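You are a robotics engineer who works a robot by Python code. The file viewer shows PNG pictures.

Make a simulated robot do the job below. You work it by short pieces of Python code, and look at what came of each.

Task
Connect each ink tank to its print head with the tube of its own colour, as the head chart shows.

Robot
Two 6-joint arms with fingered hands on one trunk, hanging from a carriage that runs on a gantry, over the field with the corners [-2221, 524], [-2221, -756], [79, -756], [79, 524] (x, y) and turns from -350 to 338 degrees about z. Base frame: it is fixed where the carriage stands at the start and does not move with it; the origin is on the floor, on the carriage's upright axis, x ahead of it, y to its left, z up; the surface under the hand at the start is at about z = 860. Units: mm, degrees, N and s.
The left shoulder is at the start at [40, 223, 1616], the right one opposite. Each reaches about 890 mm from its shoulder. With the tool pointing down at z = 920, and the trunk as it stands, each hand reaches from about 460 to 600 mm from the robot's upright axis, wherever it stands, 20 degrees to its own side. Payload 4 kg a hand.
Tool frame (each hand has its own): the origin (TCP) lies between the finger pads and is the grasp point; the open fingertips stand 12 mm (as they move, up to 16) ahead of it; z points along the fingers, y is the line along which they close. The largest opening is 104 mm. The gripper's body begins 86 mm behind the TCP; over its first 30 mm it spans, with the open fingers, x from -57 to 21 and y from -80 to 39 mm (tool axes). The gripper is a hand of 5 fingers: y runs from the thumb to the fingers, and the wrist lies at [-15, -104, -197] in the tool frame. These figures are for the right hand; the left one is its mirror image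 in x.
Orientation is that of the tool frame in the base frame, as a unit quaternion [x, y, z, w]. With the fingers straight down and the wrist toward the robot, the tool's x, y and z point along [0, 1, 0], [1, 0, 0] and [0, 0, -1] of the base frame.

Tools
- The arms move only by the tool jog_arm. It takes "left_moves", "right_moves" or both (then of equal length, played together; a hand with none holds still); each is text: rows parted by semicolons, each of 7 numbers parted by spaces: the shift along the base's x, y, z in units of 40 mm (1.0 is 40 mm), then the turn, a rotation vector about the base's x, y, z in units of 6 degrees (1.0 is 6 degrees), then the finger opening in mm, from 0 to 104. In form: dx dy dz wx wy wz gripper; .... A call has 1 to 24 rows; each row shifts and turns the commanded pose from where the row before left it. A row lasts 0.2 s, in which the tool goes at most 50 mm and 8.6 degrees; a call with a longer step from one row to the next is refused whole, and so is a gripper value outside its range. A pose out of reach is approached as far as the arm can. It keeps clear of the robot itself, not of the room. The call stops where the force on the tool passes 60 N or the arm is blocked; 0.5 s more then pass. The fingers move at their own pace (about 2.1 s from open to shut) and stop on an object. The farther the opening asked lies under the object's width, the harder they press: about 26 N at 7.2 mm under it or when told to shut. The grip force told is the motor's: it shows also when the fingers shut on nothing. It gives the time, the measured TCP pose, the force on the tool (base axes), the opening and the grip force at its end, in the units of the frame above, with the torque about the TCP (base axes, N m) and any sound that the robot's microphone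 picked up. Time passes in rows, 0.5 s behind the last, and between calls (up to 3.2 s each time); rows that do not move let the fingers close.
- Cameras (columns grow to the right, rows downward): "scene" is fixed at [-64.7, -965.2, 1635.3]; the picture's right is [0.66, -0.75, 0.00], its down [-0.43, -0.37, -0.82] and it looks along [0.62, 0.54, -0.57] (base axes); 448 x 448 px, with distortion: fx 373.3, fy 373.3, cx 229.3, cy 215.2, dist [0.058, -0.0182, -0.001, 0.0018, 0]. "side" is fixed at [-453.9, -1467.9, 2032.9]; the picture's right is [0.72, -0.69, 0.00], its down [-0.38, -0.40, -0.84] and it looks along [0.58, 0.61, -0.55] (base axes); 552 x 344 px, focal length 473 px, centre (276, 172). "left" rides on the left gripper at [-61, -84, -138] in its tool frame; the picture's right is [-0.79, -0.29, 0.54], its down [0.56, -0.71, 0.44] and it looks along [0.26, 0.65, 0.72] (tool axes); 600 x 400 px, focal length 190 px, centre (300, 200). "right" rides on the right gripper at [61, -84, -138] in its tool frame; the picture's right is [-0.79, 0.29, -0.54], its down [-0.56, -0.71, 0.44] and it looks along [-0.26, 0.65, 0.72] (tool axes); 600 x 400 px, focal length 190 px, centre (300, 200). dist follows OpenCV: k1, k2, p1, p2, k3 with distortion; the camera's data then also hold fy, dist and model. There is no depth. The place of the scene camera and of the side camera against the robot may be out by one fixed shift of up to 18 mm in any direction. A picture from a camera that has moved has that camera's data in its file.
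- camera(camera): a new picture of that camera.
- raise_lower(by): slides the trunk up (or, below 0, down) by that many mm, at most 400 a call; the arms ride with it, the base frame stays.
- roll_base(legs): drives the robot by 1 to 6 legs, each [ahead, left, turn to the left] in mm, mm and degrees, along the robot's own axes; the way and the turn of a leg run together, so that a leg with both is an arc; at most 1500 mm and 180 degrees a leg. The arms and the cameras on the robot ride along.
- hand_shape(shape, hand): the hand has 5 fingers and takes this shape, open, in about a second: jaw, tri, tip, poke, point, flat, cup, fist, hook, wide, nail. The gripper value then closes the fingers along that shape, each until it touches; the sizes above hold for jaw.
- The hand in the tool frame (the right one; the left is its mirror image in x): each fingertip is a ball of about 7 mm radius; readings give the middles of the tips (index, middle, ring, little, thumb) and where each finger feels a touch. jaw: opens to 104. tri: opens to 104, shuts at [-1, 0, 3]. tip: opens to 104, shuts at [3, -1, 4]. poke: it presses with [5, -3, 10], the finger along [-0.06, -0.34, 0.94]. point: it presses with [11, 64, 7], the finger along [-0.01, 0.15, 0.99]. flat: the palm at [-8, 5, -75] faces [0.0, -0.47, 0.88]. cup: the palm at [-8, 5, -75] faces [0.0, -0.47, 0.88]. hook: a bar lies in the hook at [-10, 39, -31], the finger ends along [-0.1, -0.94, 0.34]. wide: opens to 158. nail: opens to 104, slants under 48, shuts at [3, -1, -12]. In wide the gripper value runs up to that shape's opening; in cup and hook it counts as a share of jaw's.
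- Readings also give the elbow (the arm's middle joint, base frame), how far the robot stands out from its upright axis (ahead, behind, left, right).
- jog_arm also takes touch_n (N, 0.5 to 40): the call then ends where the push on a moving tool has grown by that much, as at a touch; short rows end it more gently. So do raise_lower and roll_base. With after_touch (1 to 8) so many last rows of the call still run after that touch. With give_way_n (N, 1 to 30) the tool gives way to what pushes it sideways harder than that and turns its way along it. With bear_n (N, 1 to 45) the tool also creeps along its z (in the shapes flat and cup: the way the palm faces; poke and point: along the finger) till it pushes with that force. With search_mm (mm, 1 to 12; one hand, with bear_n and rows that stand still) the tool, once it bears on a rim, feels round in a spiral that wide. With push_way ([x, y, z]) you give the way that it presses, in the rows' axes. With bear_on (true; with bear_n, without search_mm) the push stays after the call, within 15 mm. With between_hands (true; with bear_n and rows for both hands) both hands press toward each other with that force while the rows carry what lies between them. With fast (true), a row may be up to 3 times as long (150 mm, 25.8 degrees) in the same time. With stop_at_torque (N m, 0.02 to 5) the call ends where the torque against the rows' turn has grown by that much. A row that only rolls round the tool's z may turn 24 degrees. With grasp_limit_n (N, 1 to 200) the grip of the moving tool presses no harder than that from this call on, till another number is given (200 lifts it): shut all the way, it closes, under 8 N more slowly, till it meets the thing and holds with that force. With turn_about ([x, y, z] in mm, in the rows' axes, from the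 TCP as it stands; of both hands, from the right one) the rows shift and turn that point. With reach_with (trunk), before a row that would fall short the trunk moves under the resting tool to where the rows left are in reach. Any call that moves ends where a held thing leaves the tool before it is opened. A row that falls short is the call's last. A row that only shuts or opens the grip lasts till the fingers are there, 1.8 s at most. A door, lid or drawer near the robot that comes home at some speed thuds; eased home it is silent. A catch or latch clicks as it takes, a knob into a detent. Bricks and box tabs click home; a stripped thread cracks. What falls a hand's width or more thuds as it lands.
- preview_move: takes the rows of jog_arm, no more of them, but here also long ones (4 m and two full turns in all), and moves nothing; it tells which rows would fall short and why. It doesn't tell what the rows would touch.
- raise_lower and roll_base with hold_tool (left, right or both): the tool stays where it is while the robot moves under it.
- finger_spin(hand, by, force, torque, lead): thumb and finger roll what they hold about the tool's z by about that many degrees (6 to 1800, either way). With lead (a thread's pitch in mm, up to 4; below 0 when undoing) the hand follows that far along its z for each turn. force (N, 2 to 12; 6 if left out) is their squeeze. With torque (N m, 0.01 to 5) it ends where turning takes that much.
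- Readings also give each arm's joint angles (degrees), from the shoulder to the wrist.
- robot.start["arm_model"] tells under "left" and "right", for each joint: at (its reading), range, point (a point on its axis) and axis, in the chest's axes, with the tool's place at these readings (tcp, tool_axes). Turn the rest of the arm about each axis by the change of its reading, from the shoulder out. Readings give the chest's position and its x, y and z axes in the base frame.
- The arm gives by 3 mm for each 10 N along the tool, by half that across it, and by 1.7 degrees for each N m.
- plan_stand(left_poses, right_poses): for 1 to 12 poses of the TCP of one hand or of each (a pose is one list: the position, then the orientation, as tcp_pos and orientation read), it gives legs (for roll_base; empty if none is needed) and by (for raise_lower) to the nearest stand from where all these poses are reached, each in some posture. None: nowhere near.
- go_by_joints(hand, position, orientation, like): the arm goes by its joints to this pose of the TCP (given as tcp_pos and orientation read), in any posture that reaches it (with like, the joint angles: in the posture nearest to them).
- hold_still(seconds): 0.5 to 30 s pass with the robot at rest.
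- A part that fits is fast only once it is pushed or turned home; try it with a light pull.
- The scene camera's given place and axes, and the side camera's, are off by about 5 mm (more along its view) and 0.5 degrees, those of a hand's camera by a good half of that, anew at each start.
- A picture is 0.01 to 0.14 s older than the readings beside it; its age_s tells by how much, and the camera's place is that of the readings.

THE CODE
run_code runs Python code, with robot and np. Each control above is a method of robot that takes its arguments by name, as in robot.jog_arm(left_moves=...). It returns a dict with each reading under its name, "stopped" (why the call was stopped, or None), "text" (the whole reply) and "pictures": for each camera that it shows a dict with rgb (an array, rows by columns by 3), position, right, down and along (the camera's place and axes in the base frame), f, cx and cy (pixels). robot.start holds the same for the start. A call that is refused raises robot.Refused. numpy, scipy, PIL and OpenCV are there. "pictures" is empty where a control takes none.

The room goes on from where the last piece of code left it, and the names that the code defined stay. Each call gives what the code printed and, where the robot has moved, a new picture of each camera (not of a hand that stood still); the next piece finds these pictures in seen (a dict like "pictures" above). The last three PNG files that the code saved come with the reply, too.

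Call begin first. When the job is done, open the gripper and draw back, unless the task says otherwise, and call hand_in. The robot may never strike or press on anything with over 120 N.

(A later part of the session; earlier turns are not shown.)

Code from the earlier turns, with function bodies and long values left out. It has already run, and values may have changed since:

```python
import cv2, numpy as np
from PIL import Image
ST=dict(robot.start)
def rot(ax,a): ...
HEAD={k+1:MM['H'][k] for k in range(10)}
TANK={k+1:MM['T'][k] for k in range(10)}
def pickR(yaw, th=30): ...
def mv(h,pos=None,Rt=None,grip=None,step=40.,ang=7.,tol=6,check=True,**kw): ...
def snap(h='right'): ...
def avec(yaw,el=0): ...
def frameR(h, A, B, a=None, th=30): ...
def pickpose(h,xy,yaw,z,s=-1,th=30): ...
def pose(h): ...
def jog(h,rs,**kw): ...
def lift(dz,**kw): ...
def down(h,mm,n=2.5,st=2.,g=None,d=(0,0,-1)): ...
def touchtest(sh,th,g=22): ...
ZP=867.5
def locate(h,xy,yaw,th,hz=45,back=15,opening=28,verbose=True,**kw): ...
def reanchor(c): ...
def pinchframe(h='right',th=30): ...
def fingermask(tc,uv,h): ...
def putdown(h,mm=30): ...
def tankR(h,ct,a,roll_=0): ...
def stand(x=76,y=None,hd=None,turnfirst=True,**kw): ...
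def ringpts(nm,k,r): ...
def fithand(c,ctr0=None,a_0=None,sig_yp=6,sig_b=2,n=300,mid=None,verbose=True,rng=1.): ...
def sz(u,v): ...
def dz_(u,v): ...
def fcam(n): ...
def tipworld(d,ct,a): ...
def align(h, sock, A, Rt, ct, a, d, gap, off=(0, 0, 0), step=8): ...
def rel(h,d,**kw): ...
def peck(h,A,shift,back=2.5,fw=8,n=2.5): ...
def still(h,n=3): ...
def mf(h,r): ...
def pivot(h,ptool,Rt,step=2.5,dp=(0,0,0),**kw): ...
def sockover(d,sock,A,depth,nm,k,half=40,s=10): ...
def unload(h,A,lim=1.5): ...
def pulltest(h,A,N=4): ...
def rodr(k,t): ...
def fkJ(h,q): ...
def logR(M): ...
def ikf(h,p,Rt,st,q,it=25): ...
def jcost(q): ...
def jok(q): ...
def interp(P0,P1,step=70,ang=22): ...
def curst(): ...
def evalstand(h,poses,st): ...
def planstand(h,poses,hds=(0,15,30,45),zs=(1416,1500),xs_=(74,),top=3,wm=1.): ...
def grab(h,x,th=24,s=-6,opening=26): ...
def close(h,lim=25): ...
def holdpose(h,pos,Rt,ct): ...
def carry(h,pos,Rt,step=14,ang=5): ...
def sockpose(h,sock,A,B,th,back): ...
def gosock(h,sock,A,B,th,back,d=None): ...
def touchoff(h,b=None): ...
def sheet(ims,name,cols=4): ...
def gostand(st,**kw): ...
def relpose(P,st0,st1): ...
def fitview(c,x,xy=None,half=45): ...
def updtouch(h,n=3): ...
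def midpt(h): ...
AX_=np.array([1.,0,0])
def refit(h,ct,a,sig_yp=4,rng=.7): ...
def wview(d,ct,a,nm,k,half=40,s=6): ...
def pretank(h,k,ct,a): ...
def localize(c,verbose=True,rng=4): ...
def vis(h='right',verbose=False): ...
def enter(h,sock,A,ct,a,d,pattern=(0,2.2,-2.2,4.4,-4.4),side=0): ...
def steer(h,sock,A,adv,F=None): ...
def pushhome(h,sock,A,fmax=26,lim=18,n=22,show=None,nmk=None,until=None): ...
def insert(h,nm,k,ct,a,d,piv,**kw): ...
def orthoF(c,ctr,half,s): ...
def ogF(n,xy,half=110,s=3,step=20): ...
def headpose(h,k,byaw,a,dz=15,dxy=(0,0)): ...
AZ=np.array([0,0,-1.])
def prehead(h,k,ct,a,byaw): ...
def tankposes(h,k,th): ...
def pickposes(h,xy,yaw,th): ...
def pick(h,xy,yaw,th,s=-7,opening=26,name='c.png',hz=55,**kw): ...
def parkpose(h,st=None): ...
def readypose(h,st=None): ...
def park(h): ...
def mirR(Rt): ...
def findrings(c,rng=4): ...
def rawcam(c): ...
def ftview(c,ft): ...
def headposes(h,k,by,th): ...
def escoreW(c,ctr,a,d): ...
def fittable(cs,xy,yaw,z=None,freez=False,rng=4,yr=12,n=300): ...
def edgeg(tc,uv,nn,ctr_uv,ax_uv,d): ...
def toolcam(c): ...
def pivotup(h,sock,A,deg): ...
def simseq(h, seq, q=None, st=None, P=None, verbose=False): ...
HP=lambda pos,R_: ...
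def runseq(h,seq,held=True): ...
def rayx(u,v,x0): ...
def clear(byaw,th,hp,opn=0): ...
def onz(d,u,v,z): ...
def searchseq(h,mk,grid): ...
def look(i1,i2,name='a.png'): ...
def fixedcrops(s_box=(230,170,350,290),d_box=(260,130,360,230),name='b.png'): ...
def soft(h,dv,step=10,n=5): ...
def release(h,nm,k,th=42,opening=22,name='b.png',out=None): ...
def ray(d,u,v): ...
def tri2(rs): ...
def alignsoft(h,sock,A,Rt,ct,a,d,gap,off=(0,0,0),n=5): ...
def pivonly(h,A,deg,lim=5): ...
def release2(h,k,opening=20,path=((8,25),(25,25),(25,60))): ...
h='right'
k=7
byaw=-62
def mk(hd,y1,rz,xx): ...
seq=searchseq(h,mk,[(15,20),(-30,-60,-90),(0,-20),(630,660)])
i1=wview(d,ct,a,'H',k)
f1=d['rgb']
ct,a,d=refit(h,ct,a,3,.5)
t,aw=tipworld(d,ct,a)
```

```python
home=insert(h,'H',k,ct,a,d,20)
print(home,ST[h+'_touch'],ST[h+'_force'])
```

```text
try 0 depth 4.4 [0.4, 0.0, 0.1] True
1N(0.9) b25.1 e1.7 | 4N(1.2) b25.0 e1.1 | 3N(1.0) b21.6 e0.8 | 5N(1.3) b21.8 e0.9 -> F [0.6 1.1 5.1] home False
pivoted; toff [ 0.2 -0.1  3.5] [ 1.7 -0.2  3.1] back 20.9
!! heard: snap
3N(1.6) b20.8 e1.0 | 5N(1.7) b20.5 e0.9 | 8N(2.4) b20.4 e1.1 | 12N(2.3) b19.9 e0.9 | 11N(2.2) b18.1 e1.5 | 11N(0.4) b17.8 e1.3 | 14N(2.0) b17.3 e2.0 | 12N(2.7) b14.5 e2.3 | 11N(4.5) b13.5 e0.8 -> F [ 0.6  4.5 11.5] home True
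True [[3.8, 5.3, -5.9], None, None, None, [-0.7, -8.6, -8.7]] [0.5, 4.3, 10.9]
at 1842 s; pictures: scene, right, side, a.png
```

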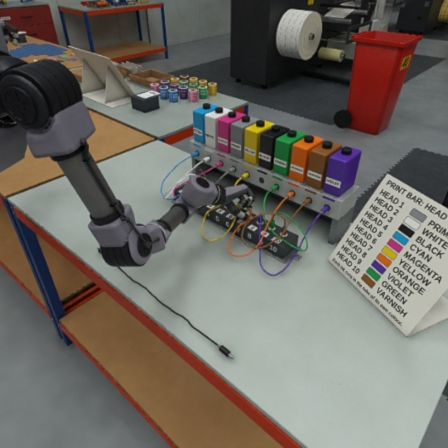

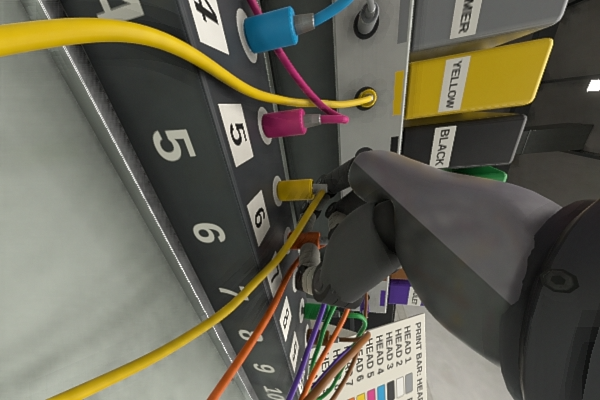

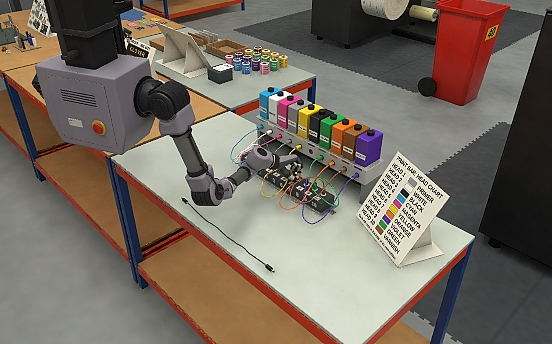

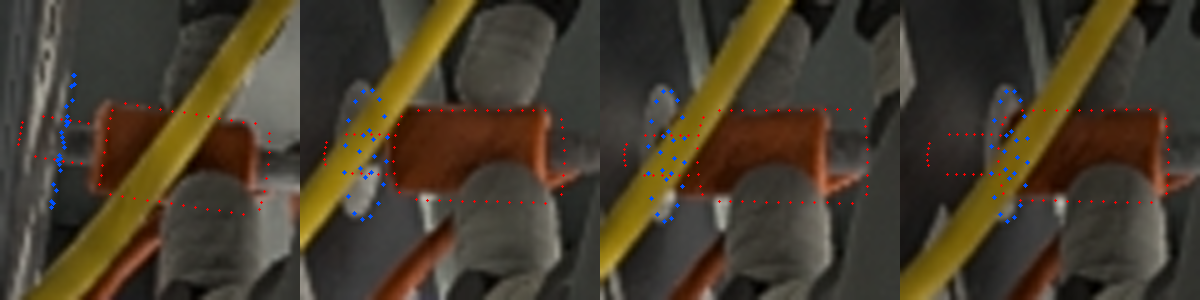

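```python
release2(h,7,path=((12,22),(25,25),(20,65)))
```

```text
pull 6.11
[-0.5, 0.0, 1.1] None
[0.5, 0.4, 0.2] None
[-0.4, -0.2, 0.3] None
at 1855 s; pictures: scene, right, side, b.png, c.png
```

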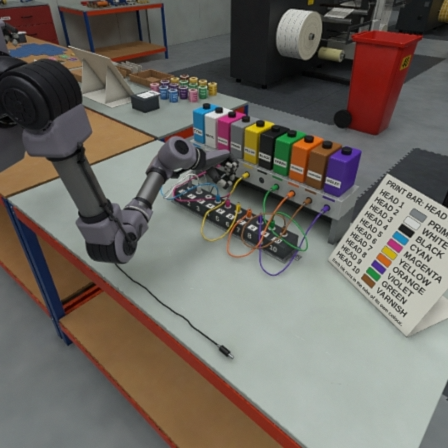

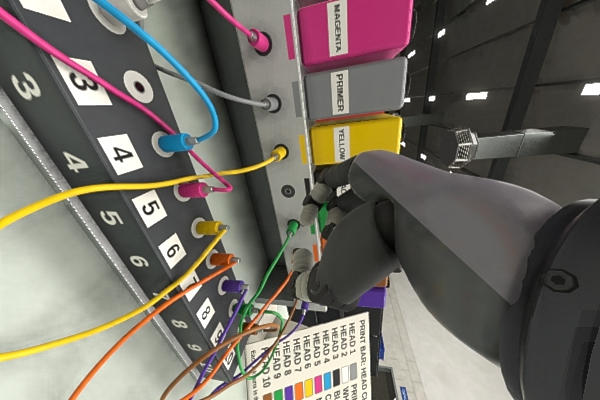

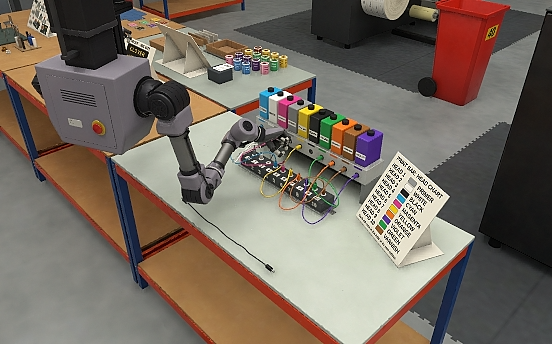

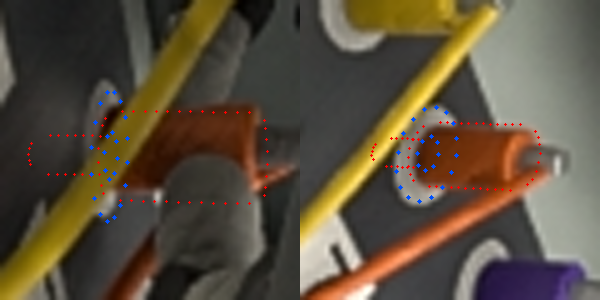

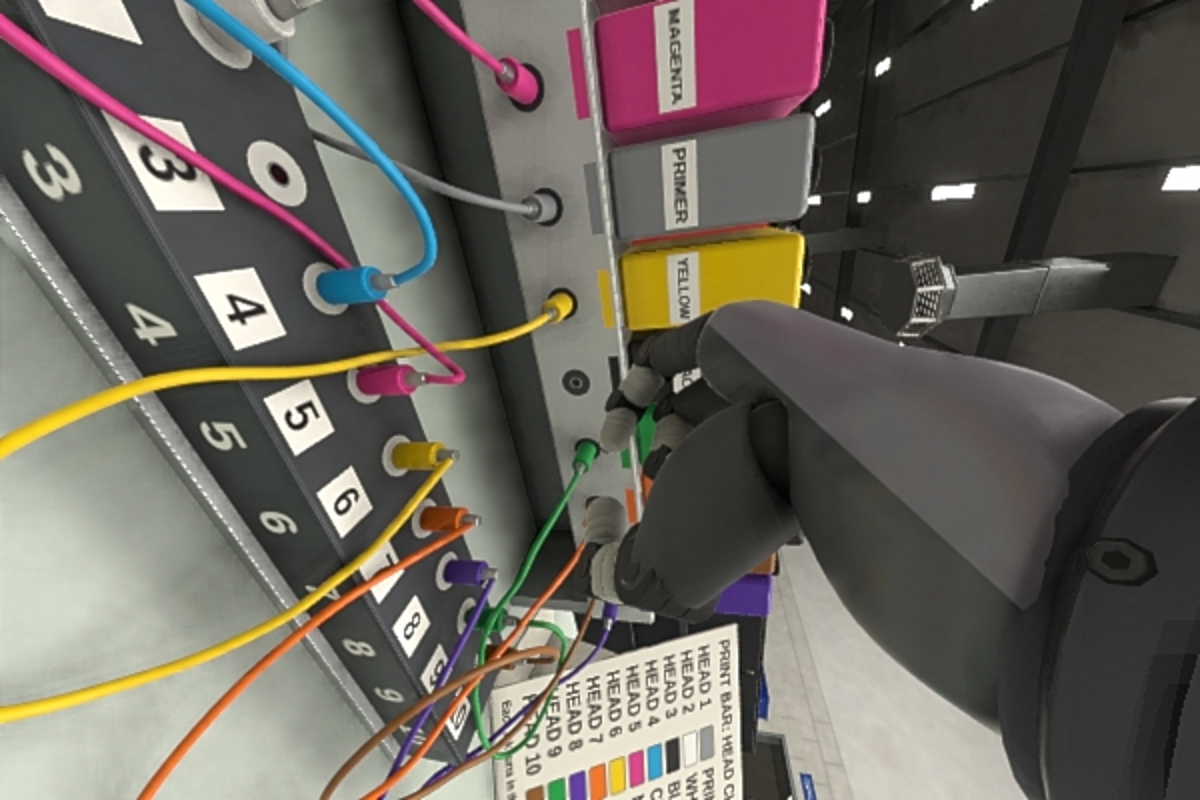

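```python
h='right'
soft(h,(-40,0,30),step=14)
stand(74,-115,3)
mv(h,*readypose(h))
st1=planstand(h,pickposes(h,(332,-96),90,28),hds=(0,),xs_=(-50,-100),zs=(1416,),wm=.02)
stand(st1[0],st1[1],st1[2])
mv(h,*pickpose(h,(332,-96),90,ZP+120,s=-24,th=28),grip=24)
x,c=locate(h,(332,-96),90,28,hz=55,back=28,opening=24,rng=5,yr=10)
Image.fromarray(fitview(c,x)).save('b.png')
```

```text
0.02 [-50.0, 265.0, 0.0, 1416.0] [[-31, 57, 119, 46, -37, 49], [-24, 42, 109, 48, -42, 31], [-19, 31, 101, 45, -43, 21], [-26, 46, 118, 43, -45, 42]]
0.02 [-100.0, 195.0, 0.0, 1416.0] [[-12, 30, 118, 37, -63, 37], [-11, 24, 108, 36, -57, 28], [-10, 16, 99, 32, -52, 20], [-11, 23, 116, 32, -64, 33]]
0.03 [-100.0, 265.0, 0.0, 1416.0] [[-16, 46, 112, 50, -51, 37], [-12, 36, 102, 49, -50, 26], [-9, 27, 94, 45, -48, 18], [-14, 38, 112, 45, -54, 34]]
plug [335.9 -95.1  88.1] score 5.45
at 1867 s; pictures: scene, right, left, side, b.png
```

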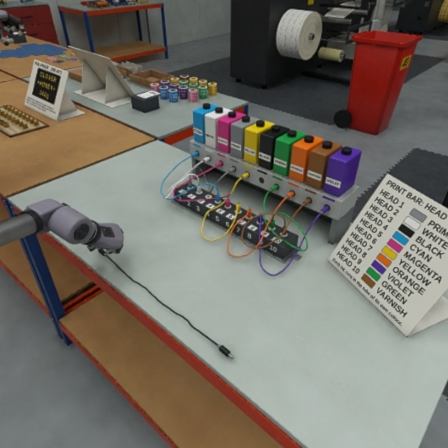

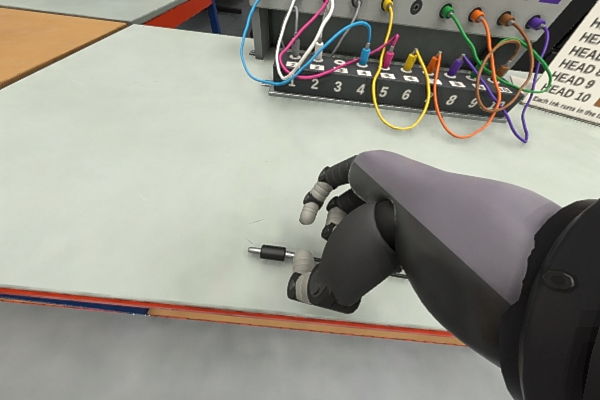

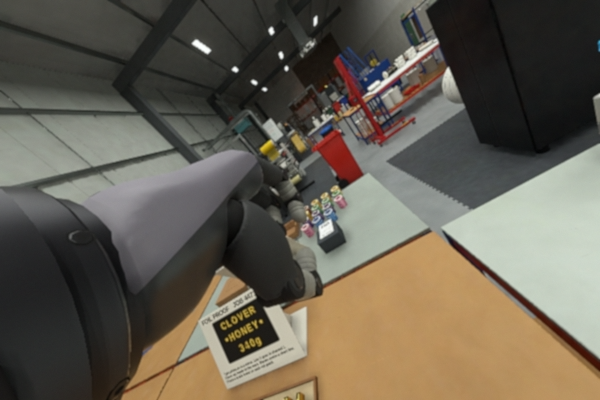

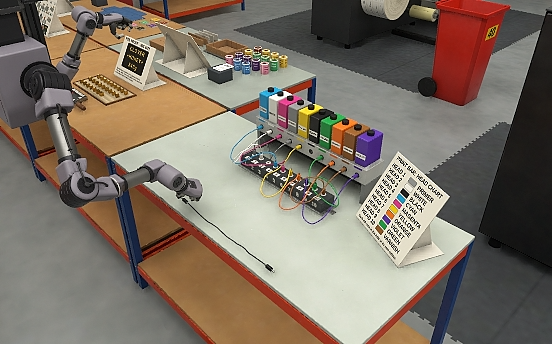

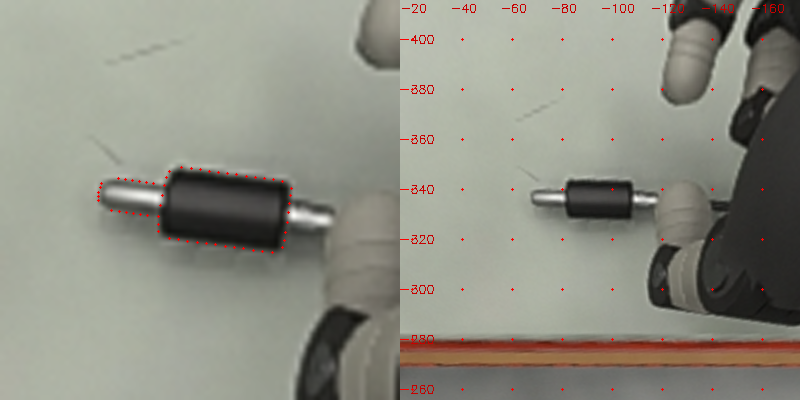

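```python
ct,a=pick(h,x[:2],x[2],28,s=-7,opening=24,rng=2,yr=4)
p,Rm=pose(h);carry(h,p+Rm@pinchframe(h)[0]+[50,0,90],Rm)
pc=pinchframe(h)[0];Rt=tankR(h,ct,a)
def mk(y1,hd):
    return [('mv',HP((460,-90,1040),pickR(75,24))),('ride',(74,180,0,1416)),('ride',(74,y1,0,1416)),('mv',HP(TANK[6]+[-190,45,70],pickR(45,20))),('hold',(74,y1,hd,1416)),('mv',HP(TANK[6]+[-150,0,60],Rt)),('mv',HP(TANK[6]+[-20,0,0],Rt))]
seq=searchseq(h,mk,[(70,90,110),(12,15)])
```

```text
plug [335.1 -95.   88. ] score 5.64
down: tip heights [7.7 8.9] touch [[3.0, 19.8, -6.0], None, None, None, [-3.2, -14.3, -5.9]] ok True
heights at close [8.  8.4]
{'tcp_pos': [335.8, -98.9, 870.5], 'force': [-1.3, 0.4, -0.2], 'mean force': [0.21, 0.02, 0.01], 'torque': [0.01, -0.02, 0.01], 'grip_width': 6.8, 'grip_force': 11.3, 'touch': [[4.8, 4.9, -10.3], None, None, None, [0.0, -9.1, -11.0]]} [[7.1, 7.1, -12.3], [-1.5, -14.0, -12.5]] []
touch off [-0.5  0.1  1.6]
inhand ctr [ 6.9 -4.8 -9. ] a [0.846, -0.32, 0.426] tip [ 30.  -13.6   2.6] s 5.0 score 4.70 yaw -5.8 theta 24.8
[(np.float64(0.8), (110, 15)), (np.float64(1.2), (90, 15)), (np.float64(1.3), (90, 12)), (np.float64(1.6), (70, 15)), (np.float64(1.7), (70, 12))] 5
mv [-51.0, 269.0, 0.0, 1418.0] [462.0, -88.0, 1027.0] [1, 32, 111, 35, -66, 35] 0.0
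ride [74.0, 180.0, 0.0, 1416.0] [586.0, -179.0, 1025.0] [1, 32, 111, 35, -66, 35] 0.0
ride [74.0, 110.0, 0.0, 1416.0] [586.0, -249.0, 1025.0] [1, 32, 111, 35, -66, 35] 0.0
mv [74.0, 110.0, 0.0, 1416.0] [650.0, -270.0, 1050.0] [16, 15, 101, 0, -78, 53] 0.0
hold [74.0, 110.0, 15.0, 1416.0] [650.0, -270.0, 1050.0] [-14, 53, 114, 15, -68, 92] 0.0
mv [74.0, 110.0, 15.0, 1416.0] [690.0, -311.0, 1041.0] [14, 40, 93, 23, -102, 132] 0.8
mv [74.0, 110.0, 15.0, 1416.0] [820.0, -311.0, 981.0] [53, 25, 26, 0, -71, 116] 0.8
at 1878 s; pictures: scene, right, side, c.png
```

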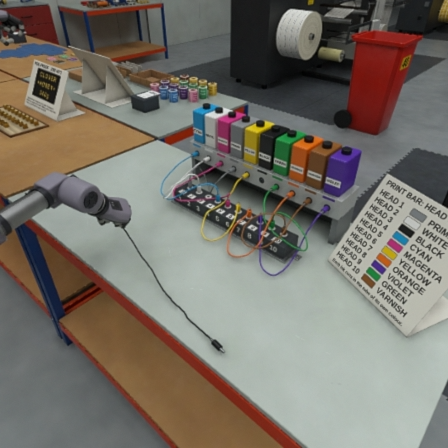

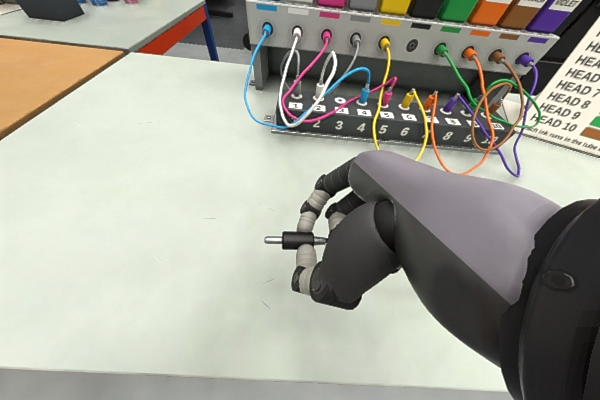

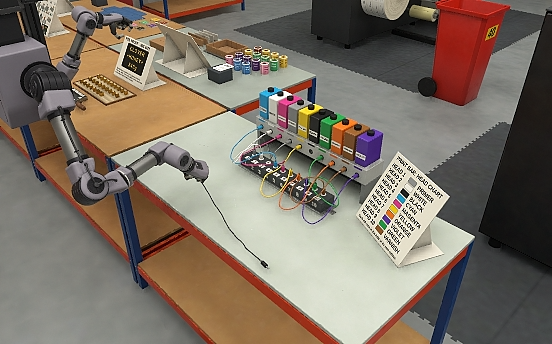

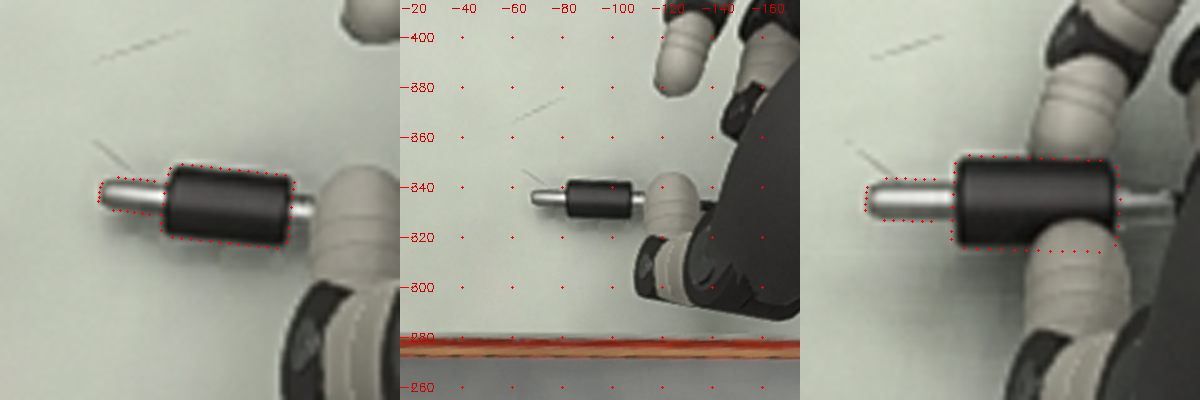

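```python
seq=mk(100,15)
runseq(h,seq[:-1])
ct,a,d=pretank(h,6,ct,a)
```

```text
mv [-51.0, 269.0, 0.0, 1418.0] [461.0, -88.0, 1027.0] [1.3, 31.1, 0.0, 110.9, 34.0, -66.3, 34.7] [0.8, 0.2, 0.1]
ride [73.0, 182.0, -0.0, 1419.0] [584.0, -175.0, 1026.0] [1.3, 31.1, 0.0, 110.9, 34.0, -66.2, 34.8] [0.5, -1.0, -0.5]
ride [72.0, 101.0, 0.0, 1419.0] [586.0, -258.0, 1026.0] [1.3, 31.0, 0.0, 110.9, 34.0, -66.2, 34.8] [0.2, 0.0, 1.3]
mv [72.0, 101.0, 0.0, 1419.0] [650.0, -270.0, 1050.0] [15.4, 13.3, 0.0, 101.4, -1.2, -77.9, 52.8] [0.5, -0.3, -1.0]
hold [72.0, 100.0, 14.0, 1419.0] [648.0, -274.0, 1050.0] [-11.9, 49.0, 0.0, 114.3, 13.3, -70.2, 89.4] [-0.2, -1.2, -1.0]
mv [72.0, 100.0, 14.0, 1419.0] [691.0, -311.0, 1041.0] [16.2, 37.1, 0.0, 91.9, 19.5, -103.0, 131.3] [0.0, -0.6, -0.6]
toff [-0.  -0.   2.4]
inhand ctr [ 7.1 -4.3 -8.7] a [0.861, -0.271, 0.43] tip [ 30.6 -11.7   3. ] s 4.3 score 4.88 yaw -2.8 theta 24.9
rings H3 T6  rms 0.01 tcp shift [0.6 1.9 0.5] rot [0.07, -0.03, 0.03]
inhand ctr [ 7.1 -4.3 -8.8] a [0.861, -0.269, 0.431] tip [ 30.6 -11.6   3. ] s 4.3 score 4.79 yaw -2.7 theta 25.0
rings H3  rms 0.01 tcp shift [0.8 2.2 0.8] rot [0.09, -0.01, -0.04]
tip-sock [-7.4  0.3  0.5] [1.0, -0.003, -0.003] cam [ 819.3 -315.3 1153.9] [40.9, 26.2, 0.0, 46.0, 5.5, -78.8, 115.9]
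at 1898 s; pictures: scene, right, left, side, a.png
```

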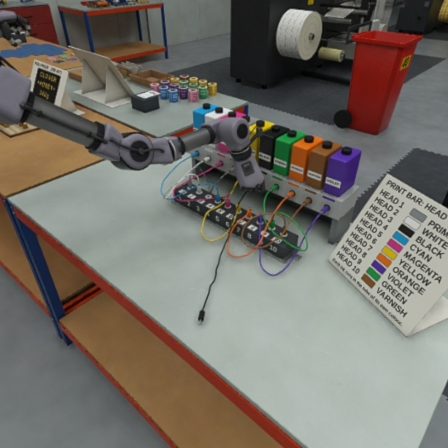

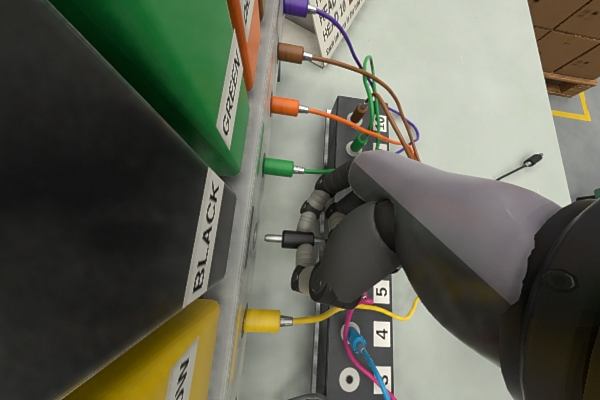

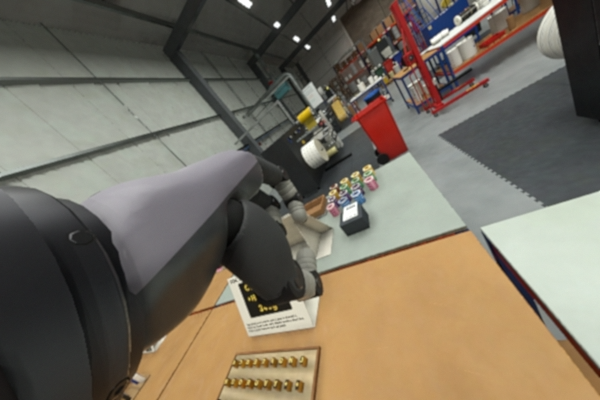

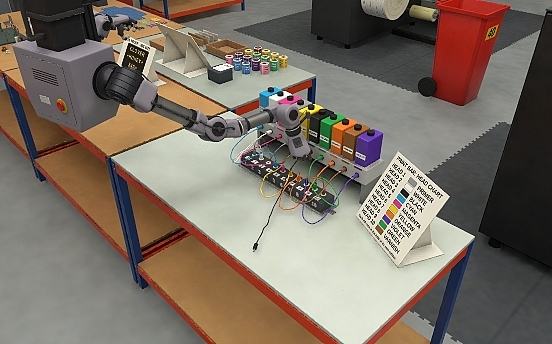

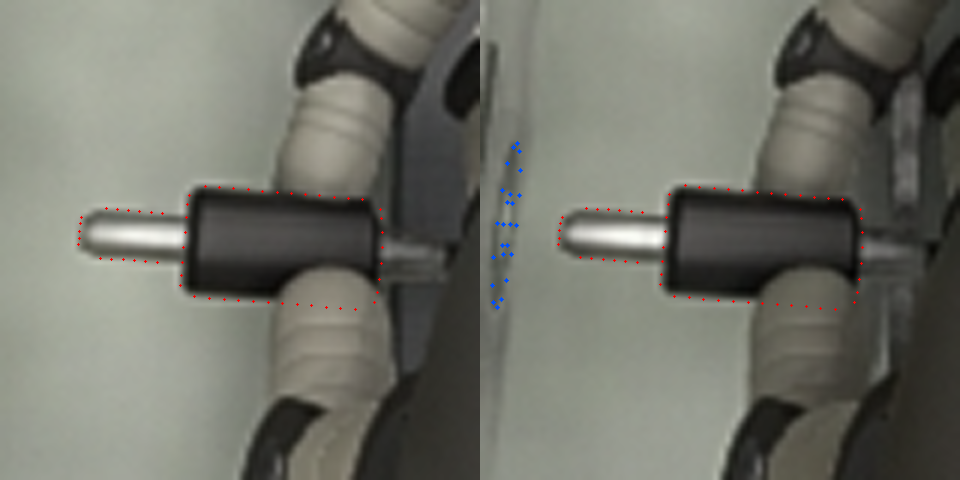

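```python
align(h,TANK[6],AX_,rot('y',-1.0)@tankR(h,ct,a),ct,a,d,8)
ct,a,d=refit(h,ct,a,2,.4);t,aw=tipworld(d,ct,a);print(t-TANK[6],aw,d['position'])
home=insert(h,'T',6,ct,a,d,14)
if home:
    release(h,'T',6,opening=24)
    soft(h,(-20,0,40),step=14);soft(h,(-90,60,0),step=14)
    c2=reanchor(snap(h));d2,_=localize(c2)
    Image.fromarray(c2['rgb']).resize((1200,800),Image.BICUBIC).save('c.png')
```

```text
inhand ctr [ 7.1 -4.3 -8.8] a [0.86, -0.269, 0.433] tip [ 30.6 -11.7   3. ] s 4.3 score 4.72 yaw -2.7 theta 25.1
rings T6  rms 0.00 tcp shift [0.6 1.7 0.6] rot [0.02, -0.0, 0.0]
[-8.5 -0.2  0.3] [ 1. -0.  0.] [ 814.8 -315.5 1153.4]
try 0 depth 6.6 [-1.9, -1.3, -1.9] True
3N(1.6) b26.1 e0.2 | 3N(0.9) b23.9 e2.3 | 4N(1.1) b23.1 e1.2 | 7N(1.1) b21.0 e0.2 -> F [-6.8  0.7 -0.9] home False
pivoted; toff [-0.3  0.   3.1] [-1.1  1.9  0.9] back 20.0
regrip toff [-0.3  0.1  2.8] back 24.5 [ 0.  -0.1 -1. ] [[4.0, 3.0, -9.4], None, None, None, [3.0, -12.6, -7.8]]
!! heard: snap
0N(1.2) b24.9 e1.1 | 3N(2.0) b24.1 e0.7 | 6N(2.6) b23.5 e1.8 | 5N(1.2) b23.2 e1.4 | 6N(0.5) b22.6 e1.1 | 8N(0.7) b21.4 e0.8 | 10N(0.9) b21.3 e0.9 | 11N(0.6) b19.7 e1.7 | 13N(0.8) b19.8 e0.9 -> F [-9.5  0.4 -1.9] home True
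pull 3.79
after opening [-0.5, -0.2, 0.3] None
[1.0, 0.0, -0.3] None
rings H3  rms 0.02 tcp shift [1.5 0.4 0.6] rot [-0.1, -0.12, -0.06]
at 1944 s; pictures: scene, right, side, a.png, b.png, c.png
```

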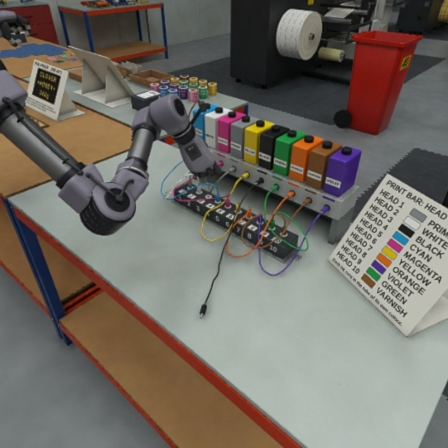

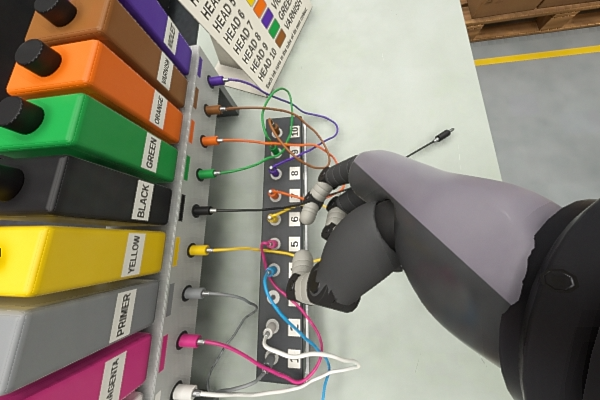

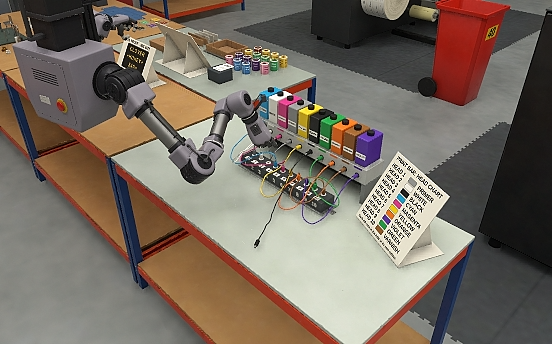

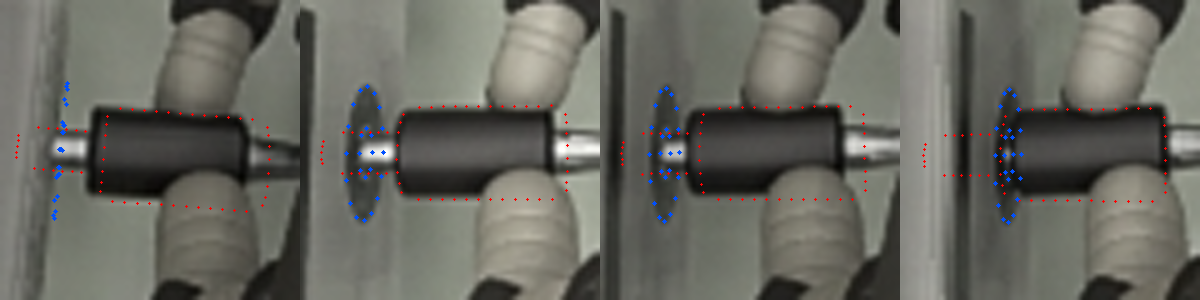

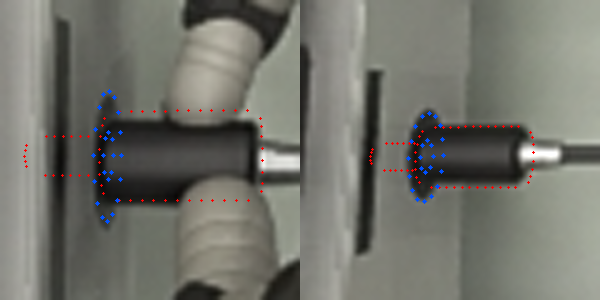

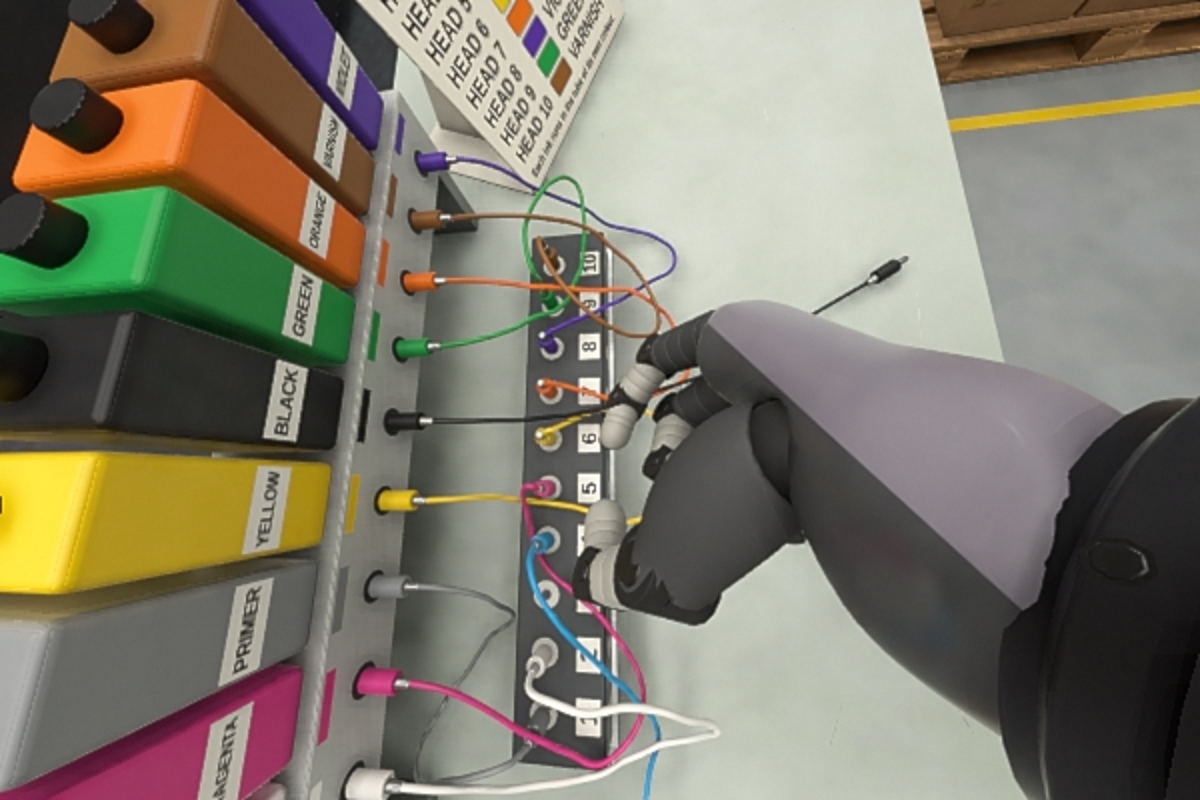

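```python
g=onz(d2,885/2,270/2,ZP);xb,sc=fittable([d2],g[:2],213,rng=5,yr=20,n=900);print(g,xb,sc)
park('right')
h='left'
st1=planstand(h,pickposes(h,xb[:2],xb[2],28),hds=(-10,0,10),xs_=(20,-40),zs=(1416,),wm=.02)
st2=planstand(h,headposes(h,3,75,24),hds=(5,15,25),zs=(1416,),wm=.02,top=4)
stand(74,100,st1[2]);stand(st1[0],st1[1],st1[2])
mv(h,*readypose(h))
mv(h,*pickpose(h,xb[:2],xb[2],ZP+120,s=-24,th=28),grip=24)
x,c=locate(h,xb[:2],xb[2],28,hz=55,back=28,opening=24,rng=5,yr=10)
Image.fromarray(fitview(c,x)).save('b.png')
```

```text
[ 376.9 -485.2  867.5] [ 378.4 -483.9  212.3] 6.2029709815979
0.04 [20.0, -750.0, 0.0, 1416.0] [[0, 32, 110, 71, -90, -18], [0, 26, 99, 65, -88, -28], [-2, 21, 93, 61, -84, -35], [-4, 30, 111, 68, -89, -19]]
0.04 [20.0, -750.0, 0.0, 1416.0] [[0, 32, 110, 71, -90, -18], [0, 26, 99, 65, -88, -28], [-2, 21, 93, 61, -84, -35], [-4, 30, 111, 68, -89, -19]]
0.04 [20.0, -750.0, 0.0, 1416.0] [[0, 32, 110, 71, -90, -18], [0, 26, 99, 65, -88, -28], [-2, 21, 93, 61, -84, -35], [-4, 30, 111, 68, -89, -19]]
0.03 [74.0, -458.0, -25.0, 1416.0] [[-4, 15, 91, -64, -63, 24], [5, 14, 63, -76, -54, 45], [2, 17, 75, -50, -53, 34]]
0.03 [74.0, -528.0, -15.0, 1416.0] [[2, 14, 84, -64, -52, 21], [12, 13, 54, -84, -44, 48], [10, 15, 66, -51, -42, 29]]
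0.03 [74.0, -598.0, -5.0, 1416.0] [[10, 12, 75, -66, -40, 19], [21, 12, 41, -97, -34, 57], [20, 12, 53, -55, -31, 26]]
0.03 [74.0, -528.0, -25.0, 1416.0] [[-10, 27, 92, -55, -63, 30], [1, 22, 63, -71, -51, 48], [-2, 26, 75, -43, -50, 37]]
plug [ 379.4 -482.6  212.6] score 4.72
at 1961 s; pictures: scene, right, left, side, b.png
```

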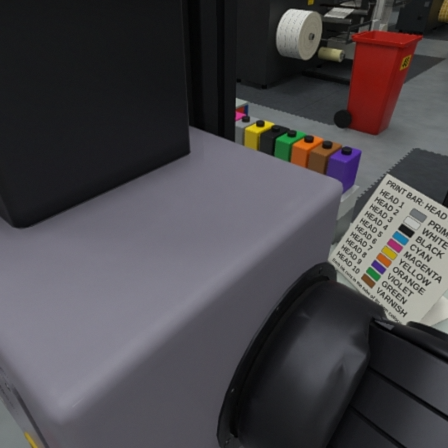

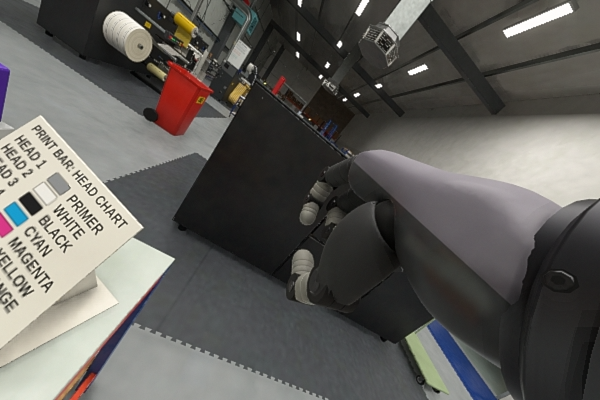

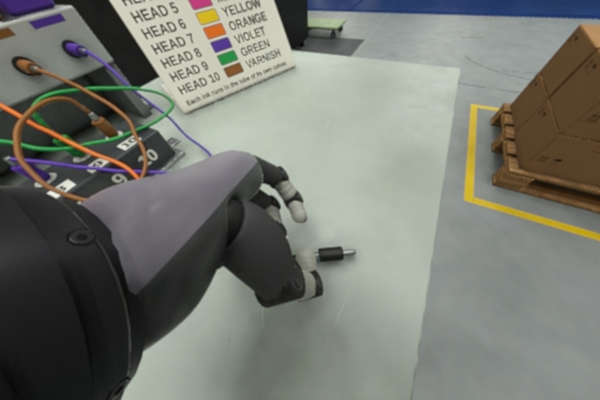

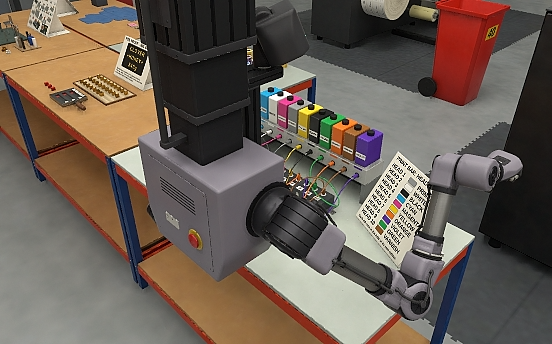

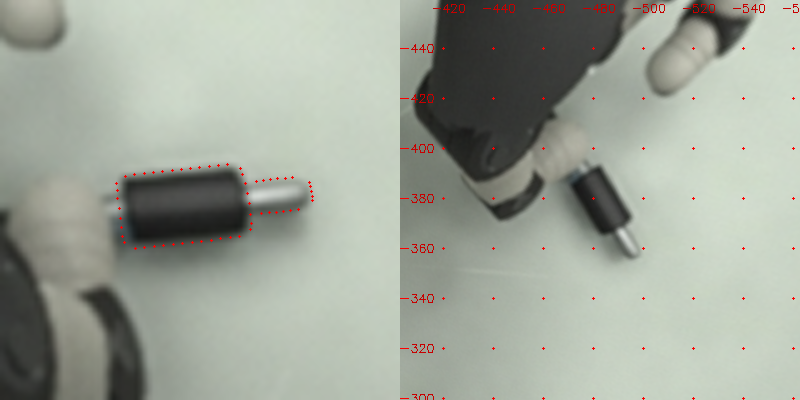

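```python
ct,a=pick(h,x[:2],x[2],28,s=-6,opening=24,rng=2,yr=4)
p,Rm=pose(h);carry(h,p+Rm@pinchframe(h)[0]+[55,25,90],Rm)
k=3;byaw=73;pc=pinchframe(h)[0]
Rh=frameR(h,AZ,avec(byaw),a);R1=pose(h)[1]
def mk(hd,y1,rz,xx):
    return [('mv',HP((520,-440,1050),rot('z',rz)@R1)),('ride',(74,-560,0,1416)),('hold',(74,y1,0,1416)),('hold',(74,y1,hd,1416)),('mv',HP((xx,-215,1085),Rh)),('hold',(74,y1,-20,1416)),('hold',(74,-495,-20,1416)),('mv',HP(HEAD[k]+[3,-5,125],Rh)),('mv',HP(HEAD[k]+[0,0,22],Rh))]
seq=searchseq(h,mk,[(-10,-15,-20),(-540,-500),(20,40),(630,670)])
```

```text
plug [ 378.1 -483.9  212.2] score 4.78
down: tip heights [6.6 8.7] touch [[-2.9, 18.9, -4.9], None, None, None, None] ok True
heights at close [7.1 8.2]
{'tcp_pos': [380.9, -483.6, 869.7], 'force': [0.8, -0.1, -1.0], 'mean force': [0.15, -0.06, 0.06], 'torque': [-0.01, 0.02, -0.02], 'grip_width': 7.6, 'grip_force': 11.8, 'touch': [[-4.5, 4.1, -13.3], None, None, None, [0.2, -10.4, -11.8]]} [[-7.5, 8.1, -12.2], [1.2, -15.0, -13.6]] []
touch off [0.5 0.1 0.5]
inhand ctr [ -5.3  -5.5 -10. ] a [-0.841, -0.337, 0.424] tip [-28.2 -14.7   1.6] s 4.0 score 4.13 yaw -6.8 theta 24.7
[(np.float64(0.1), (-15, -540, 20, 670)), (np.float64(0.1), (-10, -540, 20, 670)), (np.float64(0.2), (-10, -540, 40, 670)), (np.float64(0.2), (-15, -500, 20, 670)), (np.float64(0.2), (-10, -540, 20, 630)), (np.float64(0.3), (-15, -500, 40, 670))] 8
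mv [24.0, -748.0, 0.0, 1418.0] [518.0, -443.0, 1037.0] [17, 30, 99, 64, -90, -3] 0.0
ride [74.0, -560.0, 0.0, 1416.0] [571.0, -258.0, 1036.0] [17, 30, 99, 64, -90, -3] 0.0
hold [74.0, -540.0, 0.0, 1416.0] [571.0, -258.0, 1036.0] [17, 26, 101, 61, -91, -1] 0.0
hold [74.0, -540.0, -15.0, 1416.0] [571.0, -258.0, 1036.0] [-18, 72, 112, 89, -45, 10] 0.0
mv [74.0, -540.0, -15.0, 1416.0] [674.0, -203.0, 1083.0] [-1, 11, 98, -64, -52, 17] 0.1
hold [74.0, -540.0, -20.0, 1416.0] [674.0, -203.0, 1083.0] [-6, 18, 101, -60, -59, 22] 0.1
hold [74.0, -495.0, -20.0, 1416.0] [674.0, -203.0, 1083.0] [-3, 10, 100, -66, -58, 19] 0.1
mv [74.0, -495.0, -20.0, 1416.0] [734.0, -163.0, 1040.0] [3, 17, 82, -66, -52, 31] 0.1
mv [74.0, -495.0, -20.0, 1416.0] [731.0, -158.0, 937.0] [5, 16, 61, -84, -47, 56] 0.1
at 1972 s; pictures: scene, left, side, c.png
```

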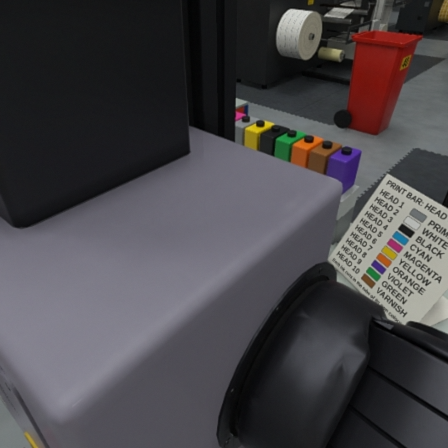

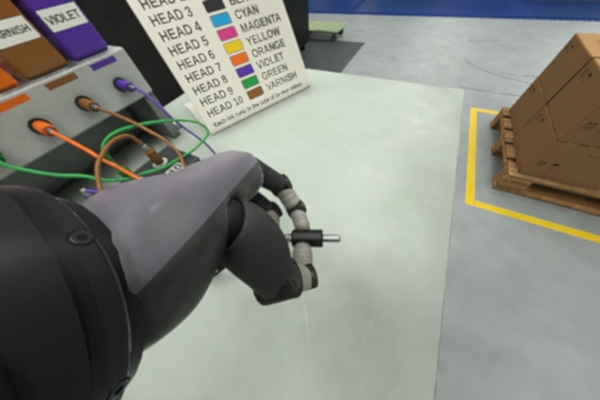

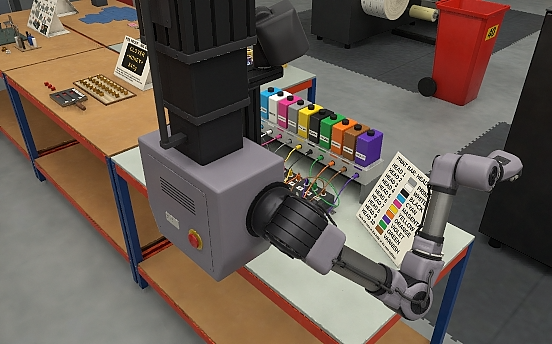

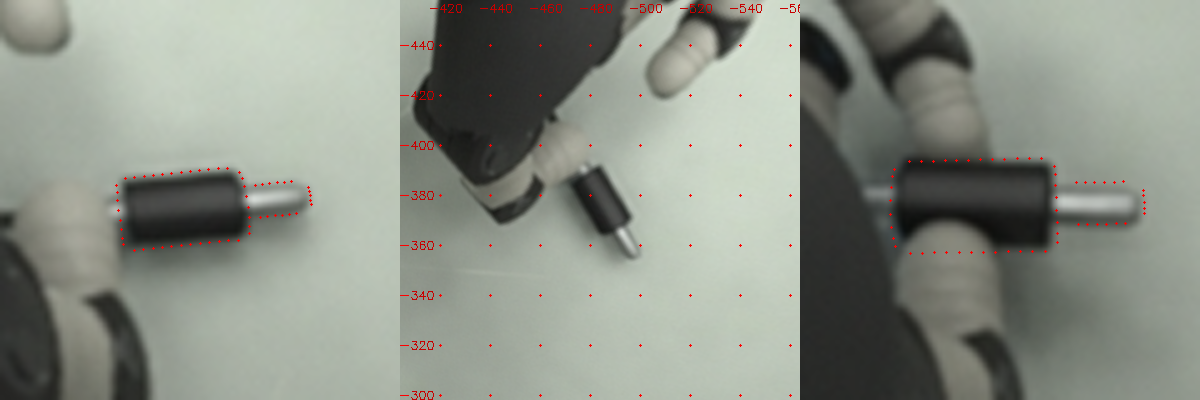

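```python
seq=mk(-10,-540,20,670)
runseq(h,seq[:-1])
print('toff',updtouch(h))
ct,a,d=refit(h,ct,a,4,.6);Image.fromarray(wview(d,ct,a,'H',k)).save('a.png')
Image.fromarray(d['rgb']).resize((1200,800),Image.BICUBIC).save('b.png')
```

```text
mv [24.0, -748.0, 0.0, 1418.0] [518.0, -443.0, 1037.0] [16.9, 29.8, 0.0, 98.7, 64.1, -89.6, -3.1] [-0.1, -0.5, 0.1]
ride [76.0, -560.0, 0.0, 1419.0] [569.0, -254.0, 1039.0] [16.9, 29.8, 0.0, 98.7, 64.1, -89.6, -3.2] [-0.4, 0.3, 0.1]
hold [73.0, -542.0, 0.0, 1419.0] [569.0, -255.0, 1039.0] [17.1, 26.5, 0.0, 100.1, 60.9, -90.9, -2.0] [-0.5, -0.5, -0.7]
hold [75.0, -544.0, -10.0, 1419.0] [570.0, -257.0, 1038.0] [-2.1, 52.8, 0.0, 108.5, 78.5, -66.9, 7.0] [0.2, -0.1, 0.1]
mv [75.0, -544.0, -10.0, 1419.0] [674.0, -203.0, 1083.0] [3.3, 5.6, 0.0, 93.2, -67.1, -46.5, 15.4] [0.1, 0.1, -0.2]
hold [70.0, -546.0, -20.0, 1419.0] [671.0, -199.0, 1081.0] [-6.3, 19.0, 0.0, 100.2, -59.6, -58.4, 23.0] [-0.6, -0.2, -0.2]
hold [80.0, -492.0, -20.0, 1418.0] [672.0, -200.0, 1081.0] [-3.3, 9.4, 0.0, 99.7, -66.9, -57.4, 19.1] [-0.5, 0.8, -0.4]
mv [80.0, -492.0, -20.0, 1418.0] [734.0, -162.0, 1041.0] [3.2, 16.3, 0.0, 82.6, -66.7, -51.5, 30.6] [-0.1, 0.3, -0.2]
toff [0.3 0.1 0.7]
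inhand ctr [-5.4 -4.8 -9.7] a [-0.853, -0.3, 0.428] tip [-28.7 -13.    2. ] s 3.8 score 3.75 yaw -4.6 theta 24.8
rings H3  rms 0.00 tcp shift [1.5 1.3 1.5] rot [-0.03, 0.01, -0.03]
at 1990 s; pictures: scene, right, left, side, a.png, b.png
```

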